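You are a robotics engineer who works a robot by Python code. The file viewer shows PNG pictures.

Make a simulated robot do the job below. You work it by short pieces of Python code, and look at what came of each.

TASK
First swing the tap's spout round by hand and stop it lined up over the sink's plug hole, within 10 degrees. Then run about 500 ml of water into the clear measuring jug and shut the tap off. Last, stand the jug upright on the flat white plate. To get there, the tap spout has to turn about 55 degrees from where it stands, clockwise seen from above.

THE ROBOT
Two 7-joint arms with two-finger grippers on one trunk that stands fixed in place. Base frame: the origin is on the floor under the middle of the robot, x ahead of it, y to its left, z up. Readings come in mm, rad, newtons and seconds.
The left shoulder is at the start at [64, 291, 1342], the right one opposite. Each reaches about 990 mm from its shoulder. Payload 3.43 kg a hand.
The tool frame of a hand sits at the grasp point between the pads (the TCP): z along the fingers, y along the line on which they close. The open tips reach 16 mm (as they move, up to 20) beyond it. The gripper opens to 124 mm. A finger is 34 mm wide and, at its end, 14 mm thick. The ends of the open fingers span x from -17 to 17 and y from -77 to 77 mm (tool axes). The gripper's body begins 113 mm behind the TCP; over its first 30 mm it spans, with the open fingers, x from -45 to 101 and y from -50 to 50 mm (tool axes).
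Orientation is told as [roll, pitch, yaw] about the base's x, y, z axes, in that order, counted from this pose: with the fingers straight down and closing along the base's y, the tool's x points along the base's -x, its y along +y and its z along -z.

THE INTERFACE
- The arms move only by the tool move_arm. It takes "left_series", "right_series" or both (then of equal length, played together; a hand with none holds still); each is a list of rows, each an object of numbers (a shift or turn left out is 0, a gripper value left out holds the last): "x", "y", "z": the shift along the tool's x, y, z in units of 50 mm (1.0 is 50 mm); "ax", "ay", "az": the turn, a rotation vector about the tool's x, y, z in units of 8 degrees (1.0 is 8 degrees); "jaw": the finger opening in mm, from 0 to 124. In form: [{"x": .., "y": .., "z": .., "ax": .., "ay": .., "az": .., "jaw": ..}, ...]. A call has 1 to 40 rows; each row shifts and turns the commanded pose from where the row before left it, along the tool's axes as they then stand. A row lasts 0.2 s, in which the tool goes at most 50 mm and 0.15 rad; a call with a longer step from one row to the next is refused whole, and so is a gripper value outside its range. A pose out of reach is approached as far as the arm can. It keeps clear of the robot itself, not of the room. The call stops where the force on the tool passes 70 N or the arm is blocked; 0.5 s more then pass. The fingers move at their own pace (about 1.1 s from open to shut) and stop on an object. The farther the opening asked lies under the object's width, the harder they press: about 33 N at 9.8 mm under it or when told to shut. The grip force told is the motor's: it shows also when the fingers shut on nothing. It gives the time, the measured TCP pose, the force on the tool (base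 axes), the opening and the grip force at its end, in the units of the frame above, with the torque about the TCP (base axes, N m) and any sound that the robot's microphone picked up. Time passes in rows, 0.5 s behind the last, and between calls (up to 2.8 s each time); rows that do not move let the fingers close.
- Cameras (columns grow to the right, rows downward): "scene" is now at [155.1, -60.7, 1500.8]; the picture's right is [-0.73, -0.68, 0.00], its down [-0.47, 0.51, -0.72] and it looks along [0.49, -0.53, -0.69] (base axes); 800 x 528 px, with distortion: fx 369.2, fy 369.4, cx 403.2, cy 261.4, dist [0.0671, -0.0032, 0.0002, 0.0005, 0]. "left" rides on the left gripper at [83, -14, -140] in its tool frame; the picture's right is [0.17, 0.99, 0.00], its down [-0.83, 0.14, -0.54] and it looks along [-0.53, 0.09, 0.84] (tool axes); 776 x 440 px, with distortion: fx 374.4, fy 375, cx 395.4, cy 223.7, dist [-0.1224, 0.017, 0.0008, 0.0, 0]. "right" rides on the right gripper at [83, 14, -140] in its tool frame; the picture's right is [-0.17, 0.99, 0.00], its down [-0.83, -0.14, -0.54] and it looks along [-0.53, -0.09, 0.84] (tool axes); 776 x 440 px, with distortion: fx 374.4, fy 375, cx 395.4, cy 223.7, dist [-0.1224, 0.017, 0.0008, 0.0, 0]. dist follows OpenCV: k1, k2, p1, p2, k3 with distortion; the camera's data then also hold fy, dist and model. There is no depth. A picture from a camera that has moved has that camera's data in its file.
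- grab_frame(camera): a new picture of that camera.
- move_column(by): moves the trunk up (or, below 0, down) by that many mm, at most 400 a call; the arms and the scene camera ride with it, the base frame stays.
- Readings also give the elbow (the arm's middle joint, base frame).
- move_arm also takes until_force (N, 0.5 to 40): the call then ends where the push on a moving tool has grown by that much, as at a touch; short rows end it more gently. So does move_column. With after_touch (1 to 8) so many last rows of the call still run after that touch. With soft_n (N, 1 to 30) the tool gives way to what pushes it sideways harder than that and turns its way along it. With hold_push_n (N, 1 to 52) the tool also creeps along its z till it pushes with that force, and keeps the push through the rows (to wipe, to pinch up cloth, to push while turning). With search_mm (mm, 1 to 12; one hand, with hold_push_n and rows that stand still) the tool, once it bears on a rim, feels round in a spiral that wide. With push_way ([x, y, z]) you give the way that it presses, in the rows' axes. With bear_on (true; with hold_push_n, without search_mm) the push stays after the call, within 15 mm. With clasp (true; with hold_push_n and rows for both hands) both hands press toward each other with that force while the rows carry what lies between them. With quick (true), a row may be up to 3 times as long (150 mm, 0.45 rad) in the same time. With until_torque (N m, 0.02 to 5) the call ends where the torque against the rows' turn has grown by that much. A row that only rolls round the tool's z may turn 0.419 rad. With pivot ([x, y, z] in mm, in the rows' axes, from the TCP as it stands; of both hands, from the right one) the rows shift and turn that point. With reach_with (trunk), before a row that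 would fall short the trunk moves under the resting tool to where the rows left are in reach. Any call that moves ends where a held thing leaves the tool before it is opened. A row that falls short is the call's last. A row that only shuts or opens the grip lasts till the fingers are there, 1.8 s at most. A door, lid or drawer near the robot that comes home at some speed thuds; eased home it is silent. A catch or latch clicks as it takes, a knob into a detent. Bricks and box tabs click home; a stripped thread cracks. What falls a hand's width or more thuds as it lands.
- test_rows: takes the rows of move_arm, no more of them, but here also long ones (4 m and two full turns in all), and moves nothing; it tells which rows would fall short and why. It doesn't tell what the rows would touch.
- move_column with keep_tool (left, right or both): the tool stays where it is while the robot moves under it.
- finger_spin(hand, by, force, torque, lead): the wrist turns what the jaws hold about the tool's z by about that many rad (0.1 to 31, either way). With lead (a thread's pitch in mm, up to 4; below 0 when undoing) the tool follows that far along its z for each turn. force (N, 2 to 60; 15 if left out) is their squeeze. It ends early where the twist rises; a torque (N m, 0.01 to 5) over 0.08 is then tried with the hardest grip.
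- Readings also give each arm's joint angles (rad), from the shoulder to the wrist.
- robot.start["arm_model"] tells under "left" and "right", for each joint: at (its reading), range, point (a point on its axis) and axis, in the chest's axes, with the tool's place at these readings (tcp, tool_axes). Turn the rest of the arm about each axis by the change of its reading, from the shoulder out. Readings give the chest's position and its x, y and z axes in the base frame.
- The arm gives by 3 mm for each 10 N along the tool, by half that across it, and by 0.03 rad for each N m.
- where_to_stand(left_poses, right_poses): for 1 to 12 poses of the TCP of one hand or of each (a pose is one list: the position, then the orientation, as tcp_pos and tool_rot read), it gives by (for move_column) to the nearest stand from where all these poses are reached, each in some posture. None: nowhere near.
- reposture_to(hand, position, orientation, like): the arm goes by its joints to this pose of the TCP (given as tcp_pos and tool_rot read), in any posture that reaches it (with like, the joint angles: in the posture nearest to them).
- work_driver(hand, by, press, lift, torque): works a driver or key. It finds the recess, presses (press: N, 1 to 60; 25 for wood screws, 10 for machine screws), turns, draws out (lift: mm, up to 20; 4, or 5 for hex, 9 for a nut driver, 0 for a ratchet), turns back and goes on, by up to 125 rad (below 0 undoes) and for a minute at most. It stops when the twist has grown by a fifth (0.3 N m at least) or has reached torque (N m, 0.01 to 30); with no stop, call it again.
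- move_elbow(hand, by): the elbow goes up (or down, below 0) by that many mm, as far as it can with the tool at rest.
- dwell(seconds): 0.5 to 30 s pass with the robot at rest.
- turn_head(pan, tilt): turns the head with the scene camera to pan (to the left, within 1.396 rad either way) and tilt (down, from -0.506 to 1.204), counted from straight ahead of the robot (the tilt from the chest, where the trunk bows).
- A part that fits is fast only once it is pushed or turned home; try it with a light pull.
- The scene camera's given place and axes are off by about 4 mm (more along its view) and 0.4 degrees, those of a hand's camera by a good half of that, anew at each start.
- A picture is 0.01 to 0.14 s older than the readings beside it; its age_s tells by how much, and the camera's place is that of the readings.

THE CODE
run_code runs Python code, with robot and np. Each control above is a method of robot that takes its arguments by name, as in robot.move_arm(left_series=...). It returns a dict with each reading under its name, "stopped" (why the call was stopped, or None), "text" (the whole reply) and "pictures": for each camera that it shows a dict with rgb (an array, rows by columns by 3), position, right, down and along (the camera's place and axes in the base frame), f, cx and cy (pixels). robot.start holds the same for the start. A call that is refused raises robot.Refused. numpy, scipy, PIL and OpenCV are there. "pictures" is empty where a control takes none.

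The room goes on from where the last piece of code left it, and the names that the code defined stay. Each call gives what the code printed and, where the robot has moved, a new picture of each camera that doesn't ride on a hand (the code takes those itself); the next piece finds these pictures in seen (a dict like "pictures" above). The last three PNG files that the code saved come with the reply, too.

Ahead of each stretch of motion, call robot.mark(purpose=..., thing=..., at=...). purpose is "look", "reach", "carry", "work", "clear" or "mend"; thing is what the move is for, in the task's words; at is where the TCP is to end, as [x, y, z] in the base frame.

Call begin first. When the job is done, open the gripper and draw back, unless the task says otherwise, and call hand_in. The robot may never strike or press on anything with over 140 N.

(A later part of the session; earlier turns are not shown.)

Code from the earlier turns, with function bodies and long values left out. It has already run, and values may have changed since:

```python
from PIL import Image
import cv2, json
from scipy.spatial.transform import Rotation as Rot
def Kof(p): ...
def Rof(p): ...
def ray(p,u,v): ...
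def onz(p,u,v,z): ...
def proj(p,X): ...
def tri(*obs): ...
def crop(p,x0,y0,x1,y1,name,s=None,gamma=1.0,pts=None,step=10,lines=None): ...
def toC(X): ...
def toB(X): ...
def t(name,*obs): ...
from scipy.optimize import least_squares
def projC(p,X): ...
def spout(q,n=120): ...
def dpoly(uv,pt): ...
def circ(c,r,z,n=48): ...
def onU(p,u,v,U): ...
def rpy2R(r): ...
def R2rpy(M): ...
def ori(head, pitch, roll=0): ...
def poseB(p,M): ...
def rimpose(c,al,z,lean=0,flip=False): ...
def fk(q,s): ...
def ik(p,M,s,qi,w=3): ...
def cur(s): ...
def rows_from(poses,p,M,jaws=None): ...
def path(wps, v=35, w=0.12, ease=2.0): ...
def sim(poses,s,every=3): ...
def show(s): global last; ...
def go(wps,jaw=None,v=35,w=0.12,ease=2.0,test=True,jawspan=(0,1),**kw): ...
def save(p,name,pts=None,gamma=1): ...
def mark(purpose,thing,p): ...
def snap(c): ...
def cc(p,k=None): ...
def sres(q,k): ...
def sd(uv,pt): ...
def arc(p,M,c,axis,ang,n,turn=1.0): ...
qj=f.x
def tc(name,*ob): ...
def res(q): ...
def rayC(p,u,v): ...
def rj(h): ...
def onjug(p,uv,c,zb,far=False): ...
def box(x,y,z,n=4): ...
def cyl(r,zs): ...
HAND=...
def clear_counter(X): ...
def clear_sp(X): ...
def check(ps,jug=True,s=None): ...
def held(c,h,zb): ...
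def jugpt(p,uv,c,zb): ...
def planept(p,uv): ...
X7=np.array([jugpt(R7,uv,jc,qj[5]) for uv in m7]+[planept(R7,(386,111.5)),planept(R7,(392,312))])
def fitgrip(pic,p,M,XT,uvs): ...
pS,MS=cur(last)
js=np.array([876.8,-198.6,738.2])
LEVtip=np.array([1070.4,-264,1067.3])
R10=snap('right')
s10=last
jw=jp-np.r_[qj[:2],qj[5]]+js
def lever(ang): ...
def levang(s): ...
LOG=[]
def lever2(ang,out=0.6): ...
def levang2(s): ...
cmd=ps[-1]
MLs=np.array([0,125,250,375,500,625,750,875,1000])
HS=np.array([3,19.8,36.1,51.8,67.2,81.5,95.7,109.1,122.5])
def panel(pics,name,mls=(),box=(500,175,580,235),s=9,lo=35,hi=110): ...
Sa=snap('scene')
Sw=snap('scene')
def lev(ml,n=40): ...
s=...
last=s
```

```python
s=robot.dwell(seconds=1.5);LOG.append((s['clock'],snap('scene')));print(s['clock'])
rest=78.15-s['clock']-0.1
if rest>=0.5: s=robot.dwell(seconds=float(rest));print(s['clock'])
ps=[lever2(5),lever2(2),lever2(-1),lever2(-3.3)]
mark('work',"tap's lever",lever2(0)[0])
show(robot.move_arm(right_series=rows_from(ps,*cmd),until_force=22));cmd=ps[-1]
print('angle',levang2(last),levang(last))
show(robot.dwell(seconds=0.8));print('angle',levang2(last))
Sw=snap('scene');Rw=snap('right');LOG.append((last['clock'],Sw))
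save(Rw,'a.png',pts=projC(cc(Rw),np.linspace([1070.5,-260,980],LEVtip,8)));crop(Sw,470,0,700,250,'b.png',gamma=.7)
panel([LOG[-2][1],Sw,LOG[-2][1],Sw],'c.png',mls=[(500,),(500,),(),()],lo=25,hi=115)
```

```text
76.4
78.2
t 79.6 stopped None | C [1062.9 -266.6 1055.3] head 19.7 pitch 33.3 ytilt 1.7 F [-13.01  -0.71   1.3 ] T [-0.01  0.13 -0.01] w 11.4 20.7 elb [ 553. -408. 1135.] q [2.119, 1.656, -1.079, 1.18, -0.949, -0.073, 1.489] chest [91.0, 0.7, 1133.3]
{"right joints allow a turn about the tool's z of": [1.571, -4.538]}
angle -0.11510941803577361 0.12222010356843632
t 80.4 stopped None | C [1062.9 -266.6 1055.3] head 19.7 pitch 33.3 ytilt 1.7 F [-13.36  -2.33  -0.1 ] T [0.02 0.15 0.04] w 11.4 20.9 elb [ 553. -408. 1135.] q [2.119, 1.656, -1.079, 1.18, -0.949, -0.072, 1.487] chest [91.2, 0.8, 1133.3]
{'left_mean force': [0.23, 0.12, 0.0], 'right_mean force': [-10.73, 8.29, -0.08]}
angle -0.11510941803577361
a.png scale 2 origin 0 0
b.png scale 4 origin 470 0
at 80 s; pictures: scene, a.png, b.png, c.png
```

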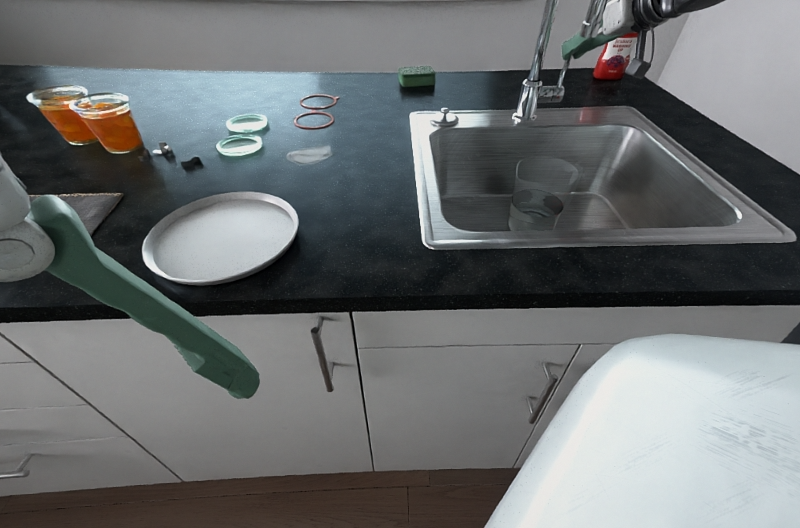

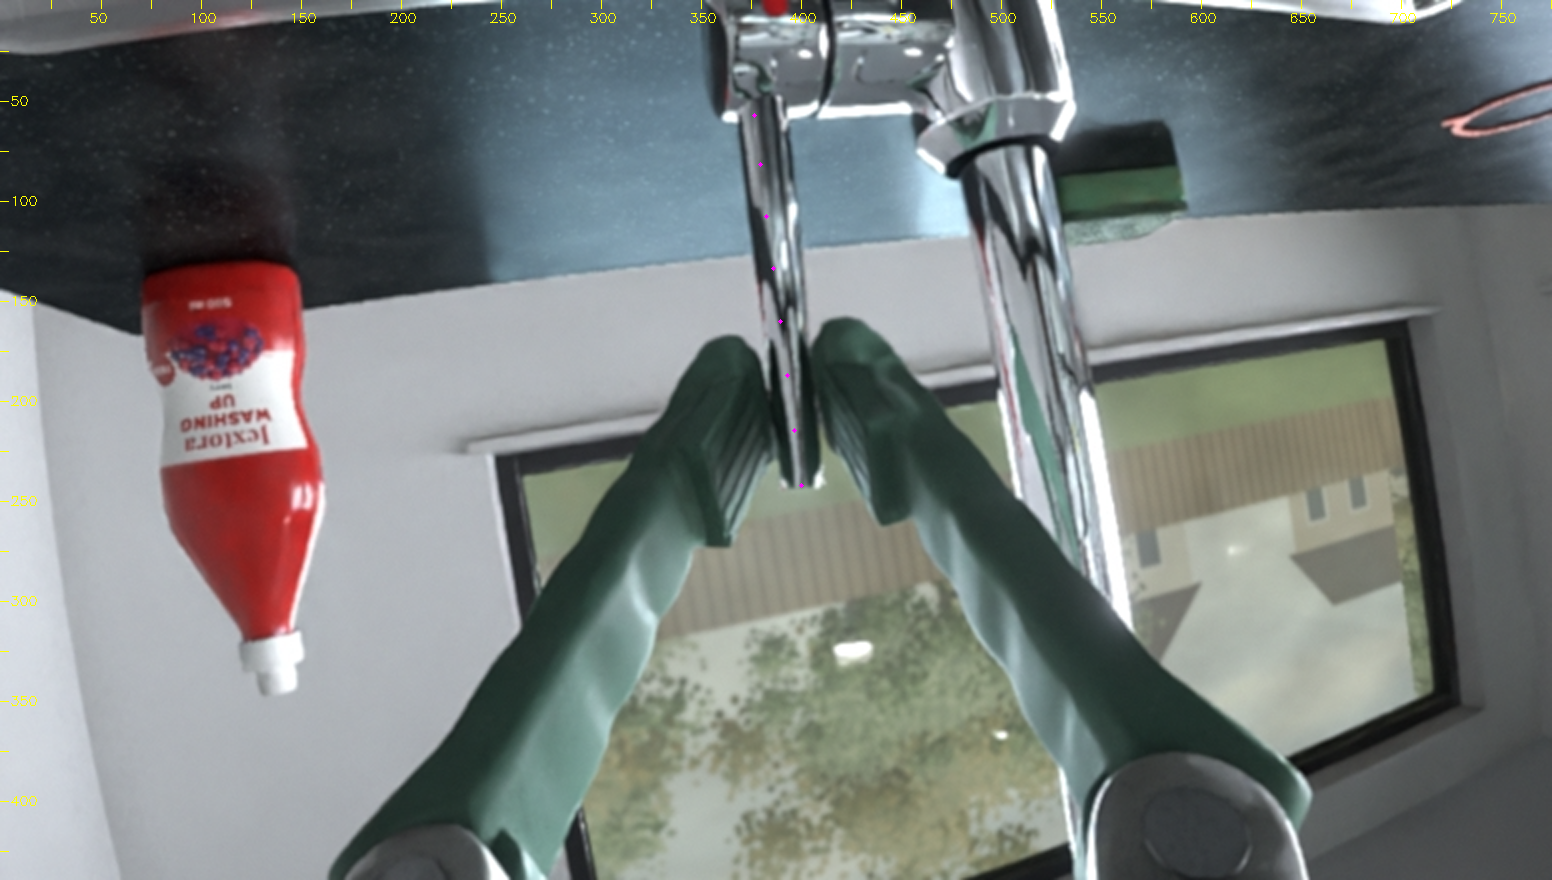

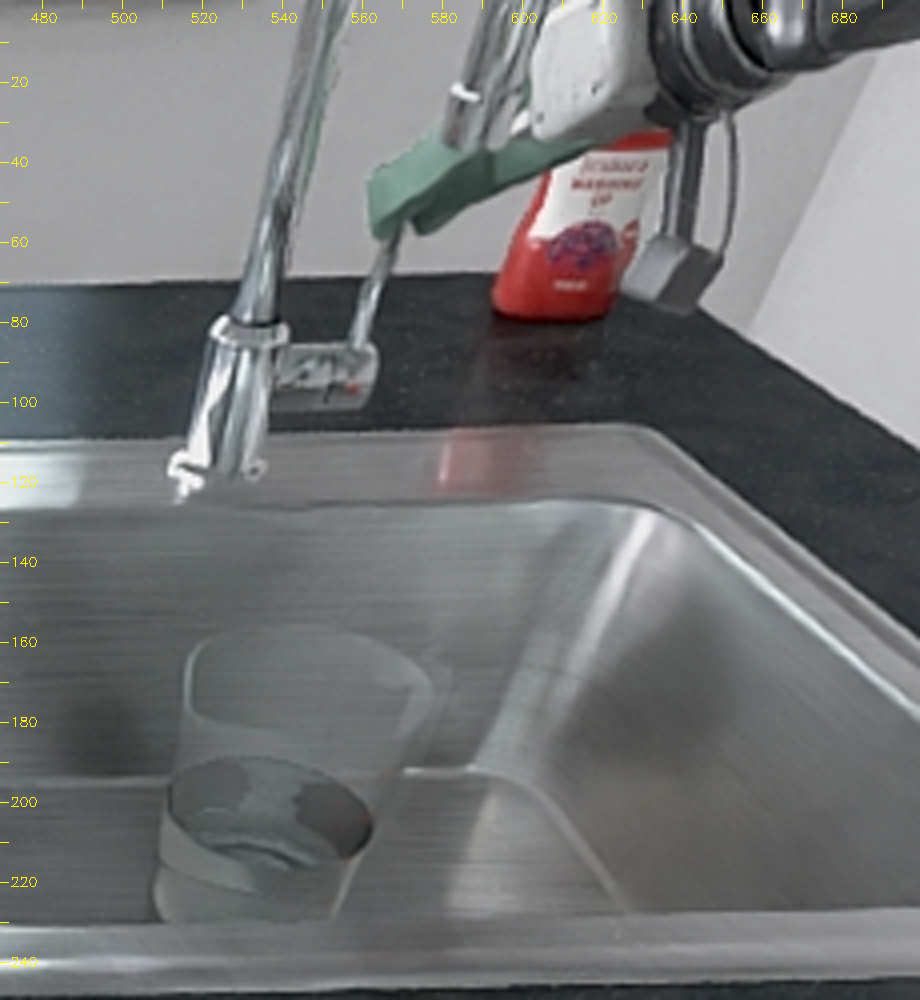

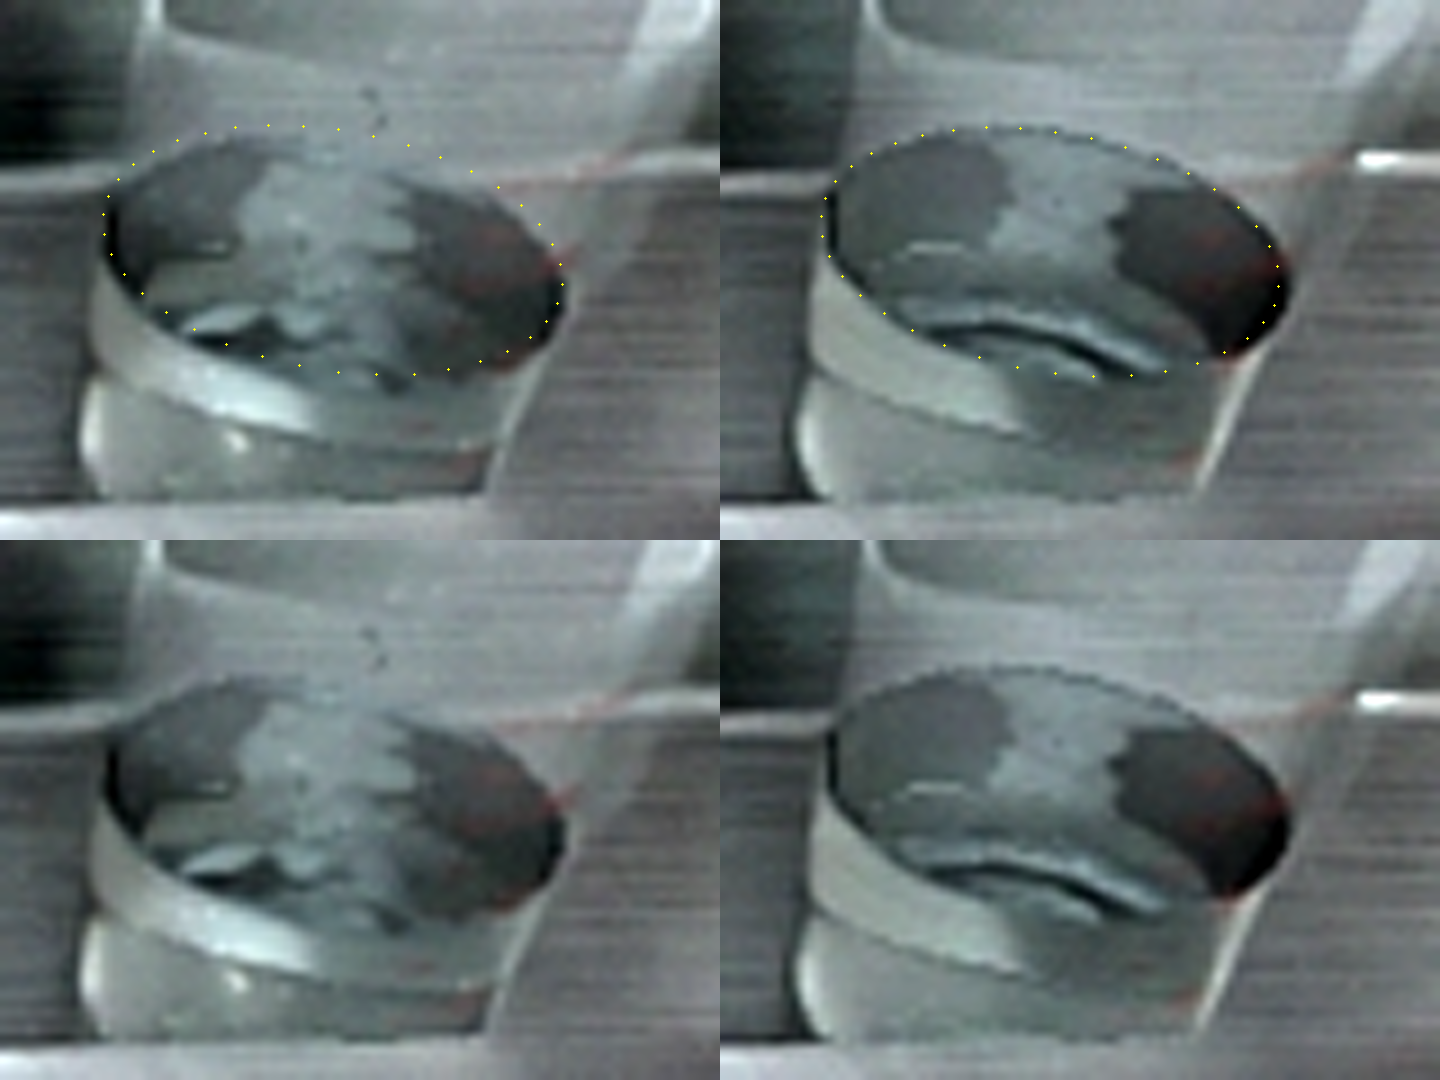

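```python
p,M=cur(s10)
m10=[(654,3),(692,38.7),(695,78.5),(735,116.7),(736.5,162.5),(692.5,172.3),(655,86.5),(724,267),(685,276.5),(617.5,10.5),(386,113),(402,318)]
def res(x):
    Y=Rot.from_euler('z',x[3],degrees=True).apply(X7-np.r_[qj[:2],qj[5]])+x[:3];return (projC(cc(R10),Y)-np.array(m10)).ravel()
f=least_squares(res,np.r_[js,-39]);print(f.x,np.abs(f.fun).max());xj=f.x
hs=64+xj[3];M0=ori(hs,45);bar=xj[:3]-94.7*M0[:,1]
MF=M0@Rot.from_euler('x',-10,degrees=True).as_matrix()
pF=bar+[0,0,65]-MF@[13,0,7]
print(hs,bar,pF,pS)
p,M=cur(last)
W=[(p-45*M[:,2],ori(20,33)),([935,-318,1035],ori(24,40)),([880,-328,935],ori(32,50)),(pF-66*M0[:,2],MF@Rot.from_euler('y',0,degrees=True).as_matrix())]
ps=path([(p,M)]+W,v=35);check(ps+[(pF,MF)],jug=False);print(robot.test_rows(right_series=rows_from(ps+[(pF,MF)],p,M))['text'])
```

```text
[ 875.063 -200.046  738.481  -40.707] 5.533792086971175
23.293403826100977 [ 912.511 -287.028  738.481] [ 916.958 -286.437  817.548] [ 918.673 -286.378  815.8  ]
0 [1055. -269. 1063.] counter fing 128 | spout fing 22 | err 0.0 [ 2.1  1.7 -1.1  1.2 -1.  -0.1  1.5]
1 [1035. -277. 1079.] counter fing 144 | spout fing 34 | err 0.0 [ 2.1  1.7 -1.   1.3 -1.  -0.1  1.5]
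2 [1004. -289. 1076.] counter fing 142 | spout fing 63 | err 0.0 [ 2.2  1.8 -1.   1.4 -1.1 -0.1  1.5]
3 [ 975. -303. 1063.] counter fing 135 | spout fing 71 | err 0.0 [ 2.2  1.9 -1.1  1.4 -1.1 -0.   1.5]
4 [ 948. -314. 1046.] counter fing 129 | spout fing 78 | err 0.0 [ 2.2  1.9 -1.1  1.5 -1.1  0.   1.5]
5 [ 923. -321. 1023.] counter cam 112 | spout fing 91 | err 0.0 [ 2.2  2.  -1.2  1.5 -1.1  0.1  1.5]
6 [ 904. -324.  995.] counter cam 91 | spout body 102 | err 0.0 [ 2.2  2.  -1.2  1.6 -1.1  0.1  1.5]
7 [ 888. -327.  965.] counter cam 68 | spout body 113 | err 0.0 [ 2.2  2.  -1.3  1.6 -1.1  0.1  1.4]
8 [ 880. -328.  932.] counter cam 42 | spout body 128 | err 0.0 [ 2.2  2.  -1.4  1.6 -1.1  0.2  1.4]
9 [ 876. -320.  899.] counter cam 15 | spout body 147 | err 0.0 [ 2.3  2.1 -1.5  1.6 -0.9  0.2  1.4]
10 [ 874. -310.  875.] counter cam 8 | spout body 161 | err 0.0 [ 2.3  2.1 -1.6  1.6 -0.8  0.2  1.5]
11 [ 874. -305.  864.] counter cam 11 | spout body 167 | err 0.0 [ 2.3  2.1 -1.7  1.6 -0.8  0.2  1.5]
12 [ 917. -286.  818.] counter wrist 16 | spout body 172 | err 0.0 [ 2.4  2.  -1.9  1.5 -0.6  0.2  1.5]
every row is in reach
at 80 s; pictures: scene
```

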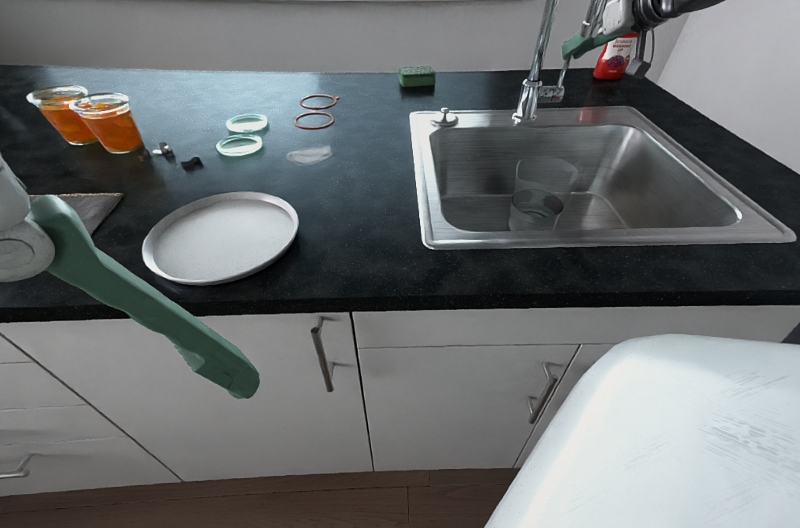

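```python
hs=24;bar=np.array([913.5,-286.5,738.4]);M0=ori(hs,47)
RX=Rot.from_euler('x',-9.5,degrees=True).as_matrix()
MF=ori(hs-3,47)@RX;pF=bar+[0,0,65]-MF@[13,0,7]
p,M=lever2(-0.8)
W=[(p-45*M[:,2],ori(20,33)),([935,-318,1035],ori(24,42)),([882,-324,935],ori(hs-5,54)@RX),(pF-64*M0[:,2],ori(hs-3,53)@RX)]
ps=path([(p,M)]+W,v=33);check(ps+[(pF,MF)],jug=False)
tx=robot.test_rows(right_series=rows_from(ps+[(pF,MF)],*cmd))['text'];print(tx)
ok=min(clear_counter(a+v@B.T) for a,B in ps for v in HAND.values())
if ok>15 and 'every' in tx:
    mark('clear',"tap's lever",W[0][0])
    show(robot.move_arm(right_series=rows_from([(p,M)],*cmd)+[{'jaw':28}]))
    mark('reach',"clear measuring jug",pF)
    go(W,v=33)
    R13=snap('right');S13=snap('scene')
    hp2=np.array([bar+M0[:,1]*r+[0,0,z] for r in (-5,5) for z in np.arange(35,125,8)])
    save(R13,'a.png',pts=projC(cc(R13),np.r_[jw,hp2]),gamma=.8);crop(S13,470,0,700,250,'b.png',gamma=.7,pts=projC(cc(S13),[LEVtip]))
```

```text
0 [1057. -269. 1060.] counter fing 126 | spout fing 22 | err 0.0 [ 2.1  1.7 -1.1  1.3 -0.9 -0.1  1.5]
1 [1038. -276. 1073.] counter fing 139 | spout fing 32 | err 0.0 [ 2.1  1.7 -1.1  1.3 -1.  -0.1  1.5]
2 [1010. -287. 1074.] counter fing 140 | spout fing 57 | err 0.0 [ 2.1  1.8 -1.   1.3 -1.1 -0.1  1.5]
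3 [ 983. -299. 1065.] counter fing 134 | spout fing 70 | err 0.0 [ 2.1  1.8 -1.   1.4 -1.1 -0.   1.5]
4 [ 958. -311. 1052.] counter fing 130 | spout fing 75 | err 0.0 [ 2.1  1.9 -1.1  1.4 -1.1  0.   1.5]
5 [ 934. -318. 1034.] counter cam 126 | spout fing 83 | err 0.0 [ 2.2  1.9 -1.1  1.5 -1.1  0.   1.5]
6 [ 914. -321. 1011.] counter fing 112 | spout fing 94 | err 0.0 [ 2.2  2.  -1.1  1.5 -1.2  0.1  1.5]
7 [ 898. -323.  985.] counter cam 94 | spout body 100 | err 0.0 [ 2.2  2.  -1.2  1.5 -1.2  0.1  1.6]
8 [ 886. -324.  956.] counter cam 75 | spout body 109 | err 0.0 [ 2.2  2.  -1.3  1.5 -1.2  0.2  1.6]
9 [ 881. -323.  926.] counter cam 52 | spout body 121 | err 0.0 [ 2.2  2.  -1.3  1.5 -1.1  0.2  1.6]
10 [ 879. -316.  896.] counter cam 34 | spout body 133 | err 0.0 [ 2.2  2.  -1.5  1.6 -1.   0.2  1.6]
11 [ 879. -308.  874.] counter cam 31 | spout body 141 | err 0.0 [ 2.2  2.  -1.5  1.6 -1.   0.2  1.6]
12 [ 879. -304.  864.] counter cam 30 | spout body 144 | err 0.0 [ 2.2  2.  -1.6  1.6 -0.9  0.2  1.6]
13 [ 918. -286.  817.] counter wrist 26 | spout body 162 | err 0.0 [ 2.3  1.9 -1.8  1.5 -0.6  0.2  1.6]
every row is in reach
t 81.3 stopped None | C [1063.8 -266.3 1054.1] head 19.0 pitch 30.7 ytilt 0.8 F [-0.99 -0.28  0.1 ] T [-0.02 -0.02  0.  ] w 27.3 0.1 elb [ 541. -415. 1138.] q [2.1, 1.698, -1.126, 1.253, -0.85, -0.072, 1.527] chest [92.5, -0.8, 1133.3]
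{"right joints allow a turn about the tool's z of": [1.396, -6.283]}
13 rows
t 84.2 stopped None | C [ 877.5 -302.4  864.4] head 35.9 pitch 52.0 ytilt 7.3 F [-0.07 -0.64 -0.3 ] T [-0.02  0.01 -0.01] w 27.3 0.0 elb [ 441. -476. 1114.] q [2.257, 2.007, -1.593, 1.595, -0.939, 0.141, 1.567] chest [92.4, -0.2, 1134.1]
{"right joints allow a turn about the tool's z of": [1.571, -5.585]}
a.png scale 2 origin 0 0
b.png scale 4 origin 470 0
at 84 s; pictures: scene, a.png, b.png
```

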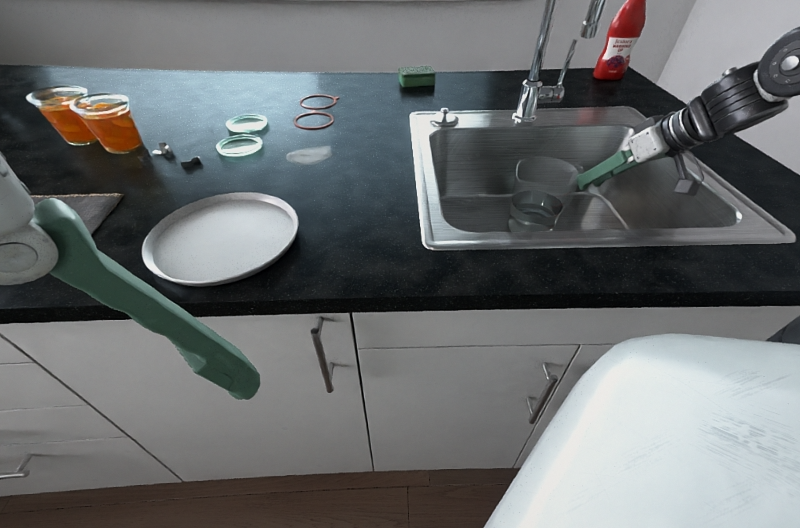

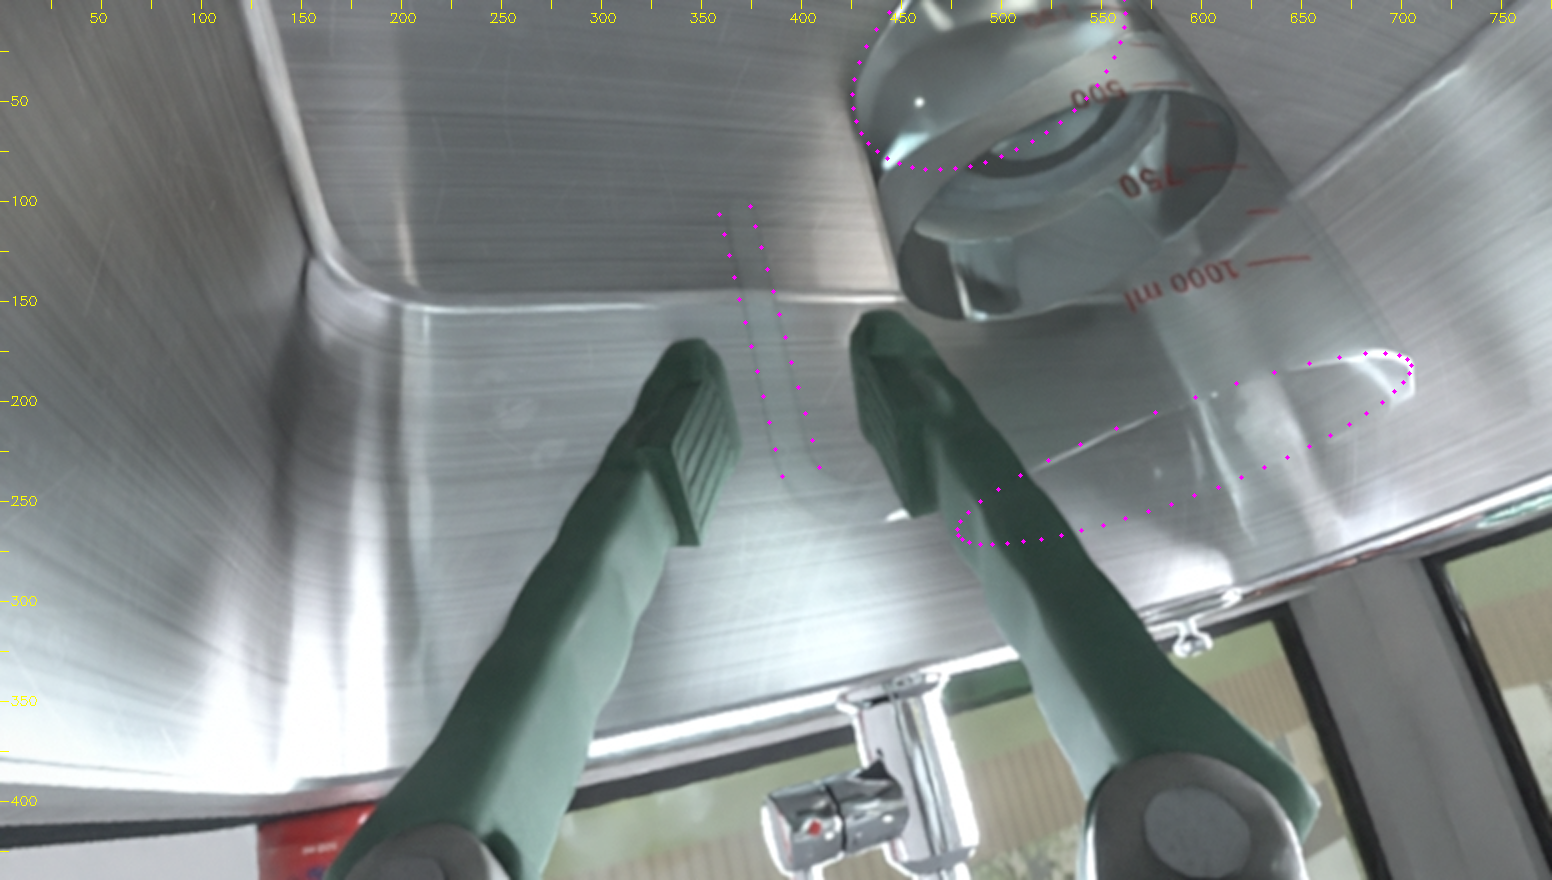

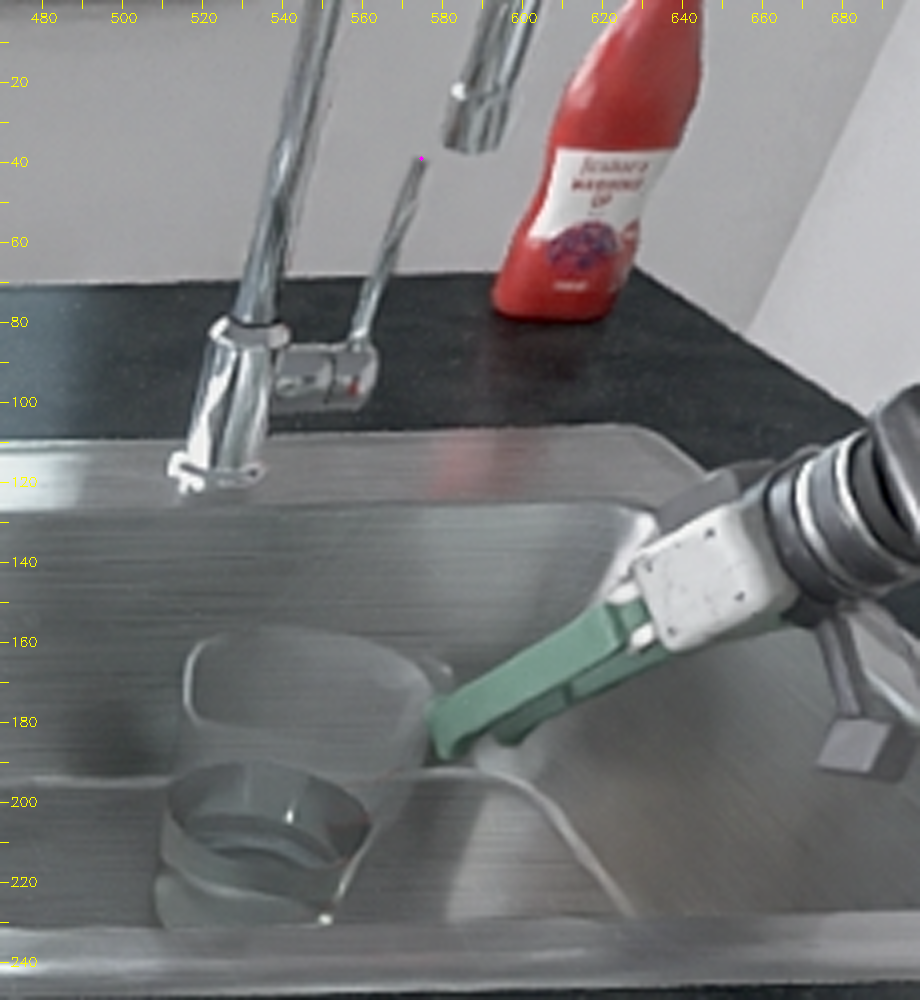

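```python
mark('reach',"clear measuring jug",pF)
go([(pF,MF)],v=18)
R14=snap('right');s14=last
if np.linalg.norm(last['right_ft_force'])<2.5:
    show(robot.move_arm(right_series=[{'jaw':0}]))
R15=snap('right');sF=last
save(R14,'a.png',pts=projC(cc(R14),np.r_[lev(500),hp2]),gamma=.8);save(R15,'b.png',pts=projC(cc(R15),np.r_[jw,hp2]),gamma=.8)
crop(R15,560,0,776,290,'c.png',s=4,gamma=.8)
```

```text
6 rows
t 85.8 stopped None | C [ 919.6 -286.3  816. ] head 35.0 pitch 46.1 ytilt 7.2 F [-0.14 -0.42  0.8 ] T [-0.05 -0.02  0.  ] w 27.3 0.1 elb [ 467. -469. 1108.] q [2.309, 1.941, -1.845, 1.506, -0.637, 0.161, 1.548] chest [92.3, -0.2, 1134.1]
{"right joints allow a turn about the tool's z of": [1.571, -5.76]}
t 86.8 stopped None | C [ 919.6 -286.2  815.9] head 35.2 pitch 46.1 ytilt 7.2 F [ 0.21 -0.21  0.8 ] T [0.06 0.01 0.05] w 9.1 32.9 elb [ 467. -467. 1102.] q [2.309, 1.941, -1.845, 1.506, -0.635, 0.162, 1.548] chest [92.3, -0.2, 1134.1]
{'left_mean force': [-0.09, 0.23, 0.02], 'right_mean force': [0.1, 0.09, -0.03], "right joints allow a turn about the tool's z of": [1.571, -5.76]}
a.png scale 2 origin 0 0
b.png scale 2 origin 0 0
c.png scale 4 origin 560 0
at 87 s; pictures: scene, a.png, b.png, c.png
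```

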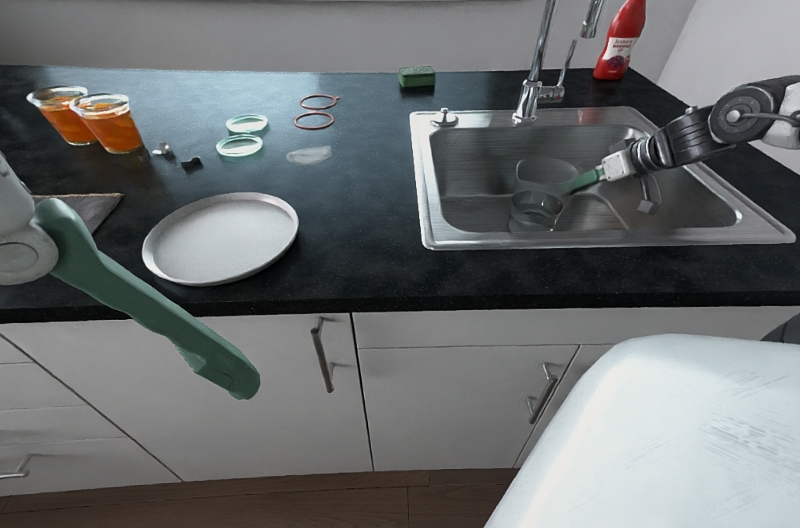

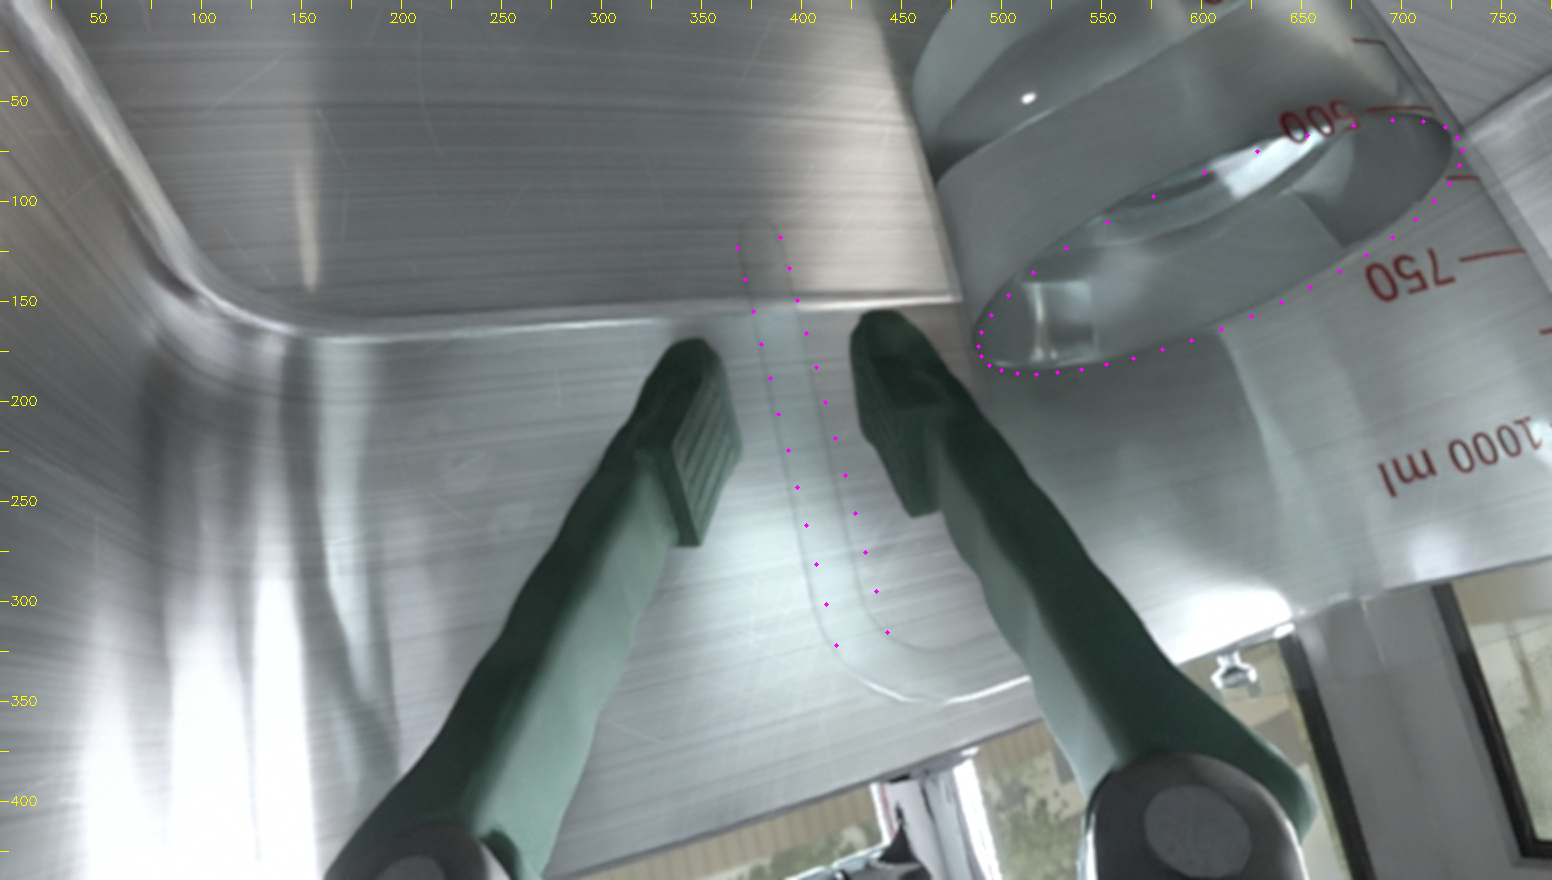

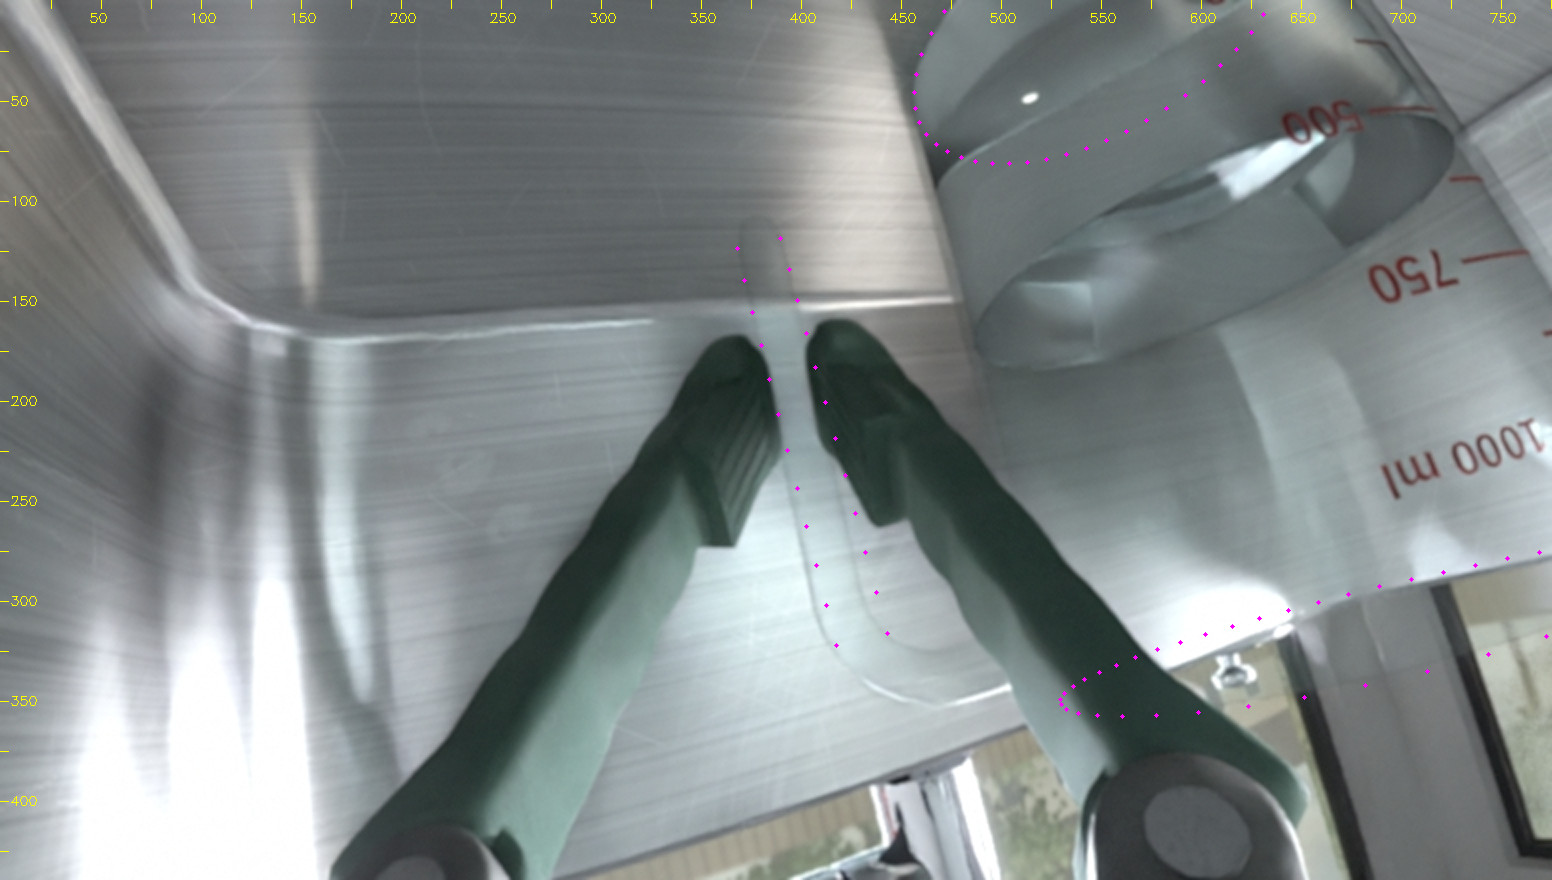

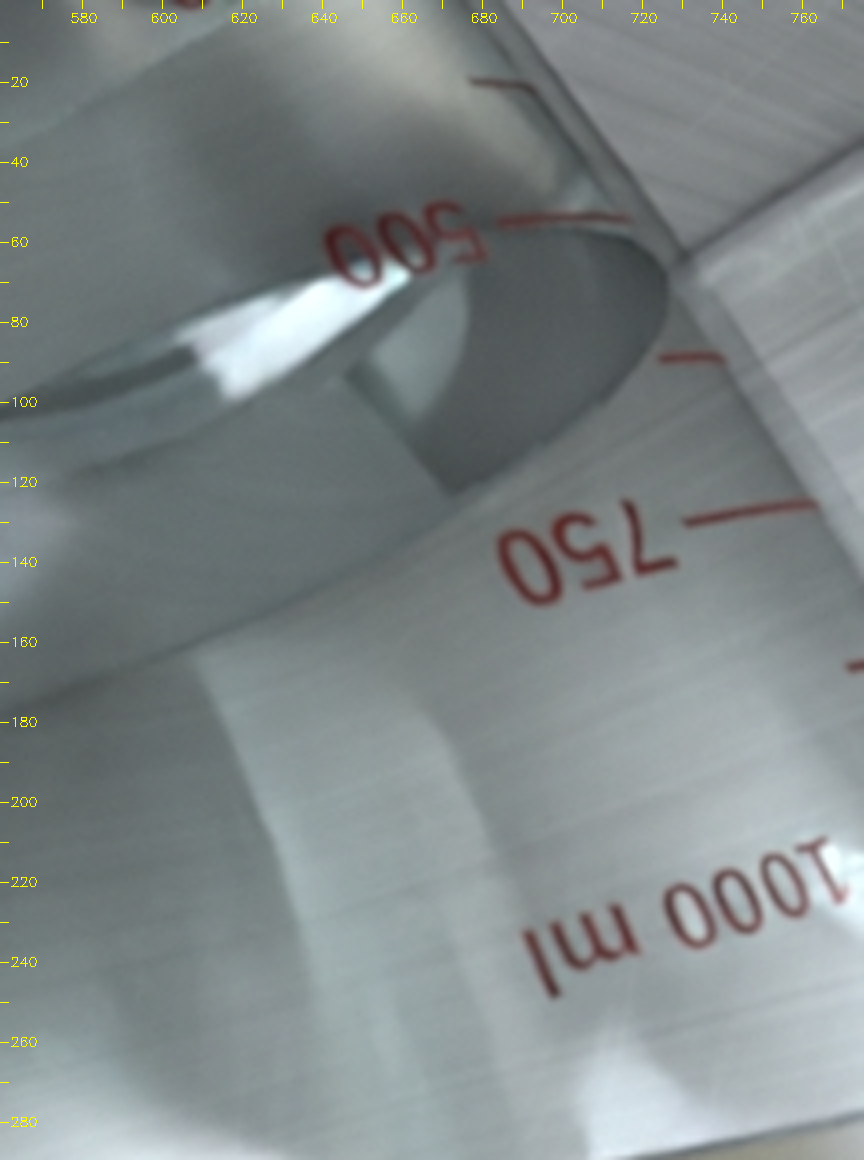

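```python
pF0,MF0=cur(sF)
mark('carry',"clear measuring jug",[720,310,992])
go([(pF0+[0,0,35],MF0)],v=9)
Ra=snap('right')
show(robot.dwell(seconds=1.0))
R16=snap('right');S16=snap('scene');p,M=cur(last)
jT=(jw-pF0)@MF0
save(R16,'a.png',pts=projC(cc(R16),p+jT@M.T),gamma=.8)
crop(S16,460,100,700,260,'b.png',pts=projC(cc(S16),p+jT@M.T))
im=np.concatenate([Ra['rgb'][0:290,600:776],R16['rgb'][0:290,600:776]],1)
Image.fromarray(cv2.resize(im,None,fx=4,fy=4,interpolation=cv2.INTER_CUBIC)).save('c.png')
```

```text
6 rows
t 88.6 stopped None | C [ 920.2 -285.5  850.9] head 34.7 pitch 46.1 ytilt 6.8 F [ 0.85 -0.42 -5.6 ] T [-0.55 -0.25  0.01] w 9.5 32.9 elb [ 459. -472. 1110.] q [2.307, 1.955, -1.728, 1.529, -0.752, 0.147, 1.541] chest [92.6, -0.7, 1134.1]
{"right joints allow a turn about the tool's z of": [1.571, -5.76]}
t 89.6 stopped None | C [ 920.4 -284.9  850.8] head 34.9 pitch 46.1 ytilt 7.0 F [-0.64 -0.49 -6.6 ] T [-0.54 -0.28 -0.01] w 9.5 33.3 elb [ 461. -469. 1107.] q [2.307, 1.953, -1.728, 1.527, -0.75, 0.148, 1.543] chest [92.4, -0.7, 1135.0]
{'left_mean force': [-0.18, 0.08, -0.19], 'right_mean force': [-0.19, 0.11, -6.25]}
a.png scale 2 origin 0 0
b.png scale 5 origin 460 100
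at 90 s; pictures: scene, a.png, b.png, c.png
```

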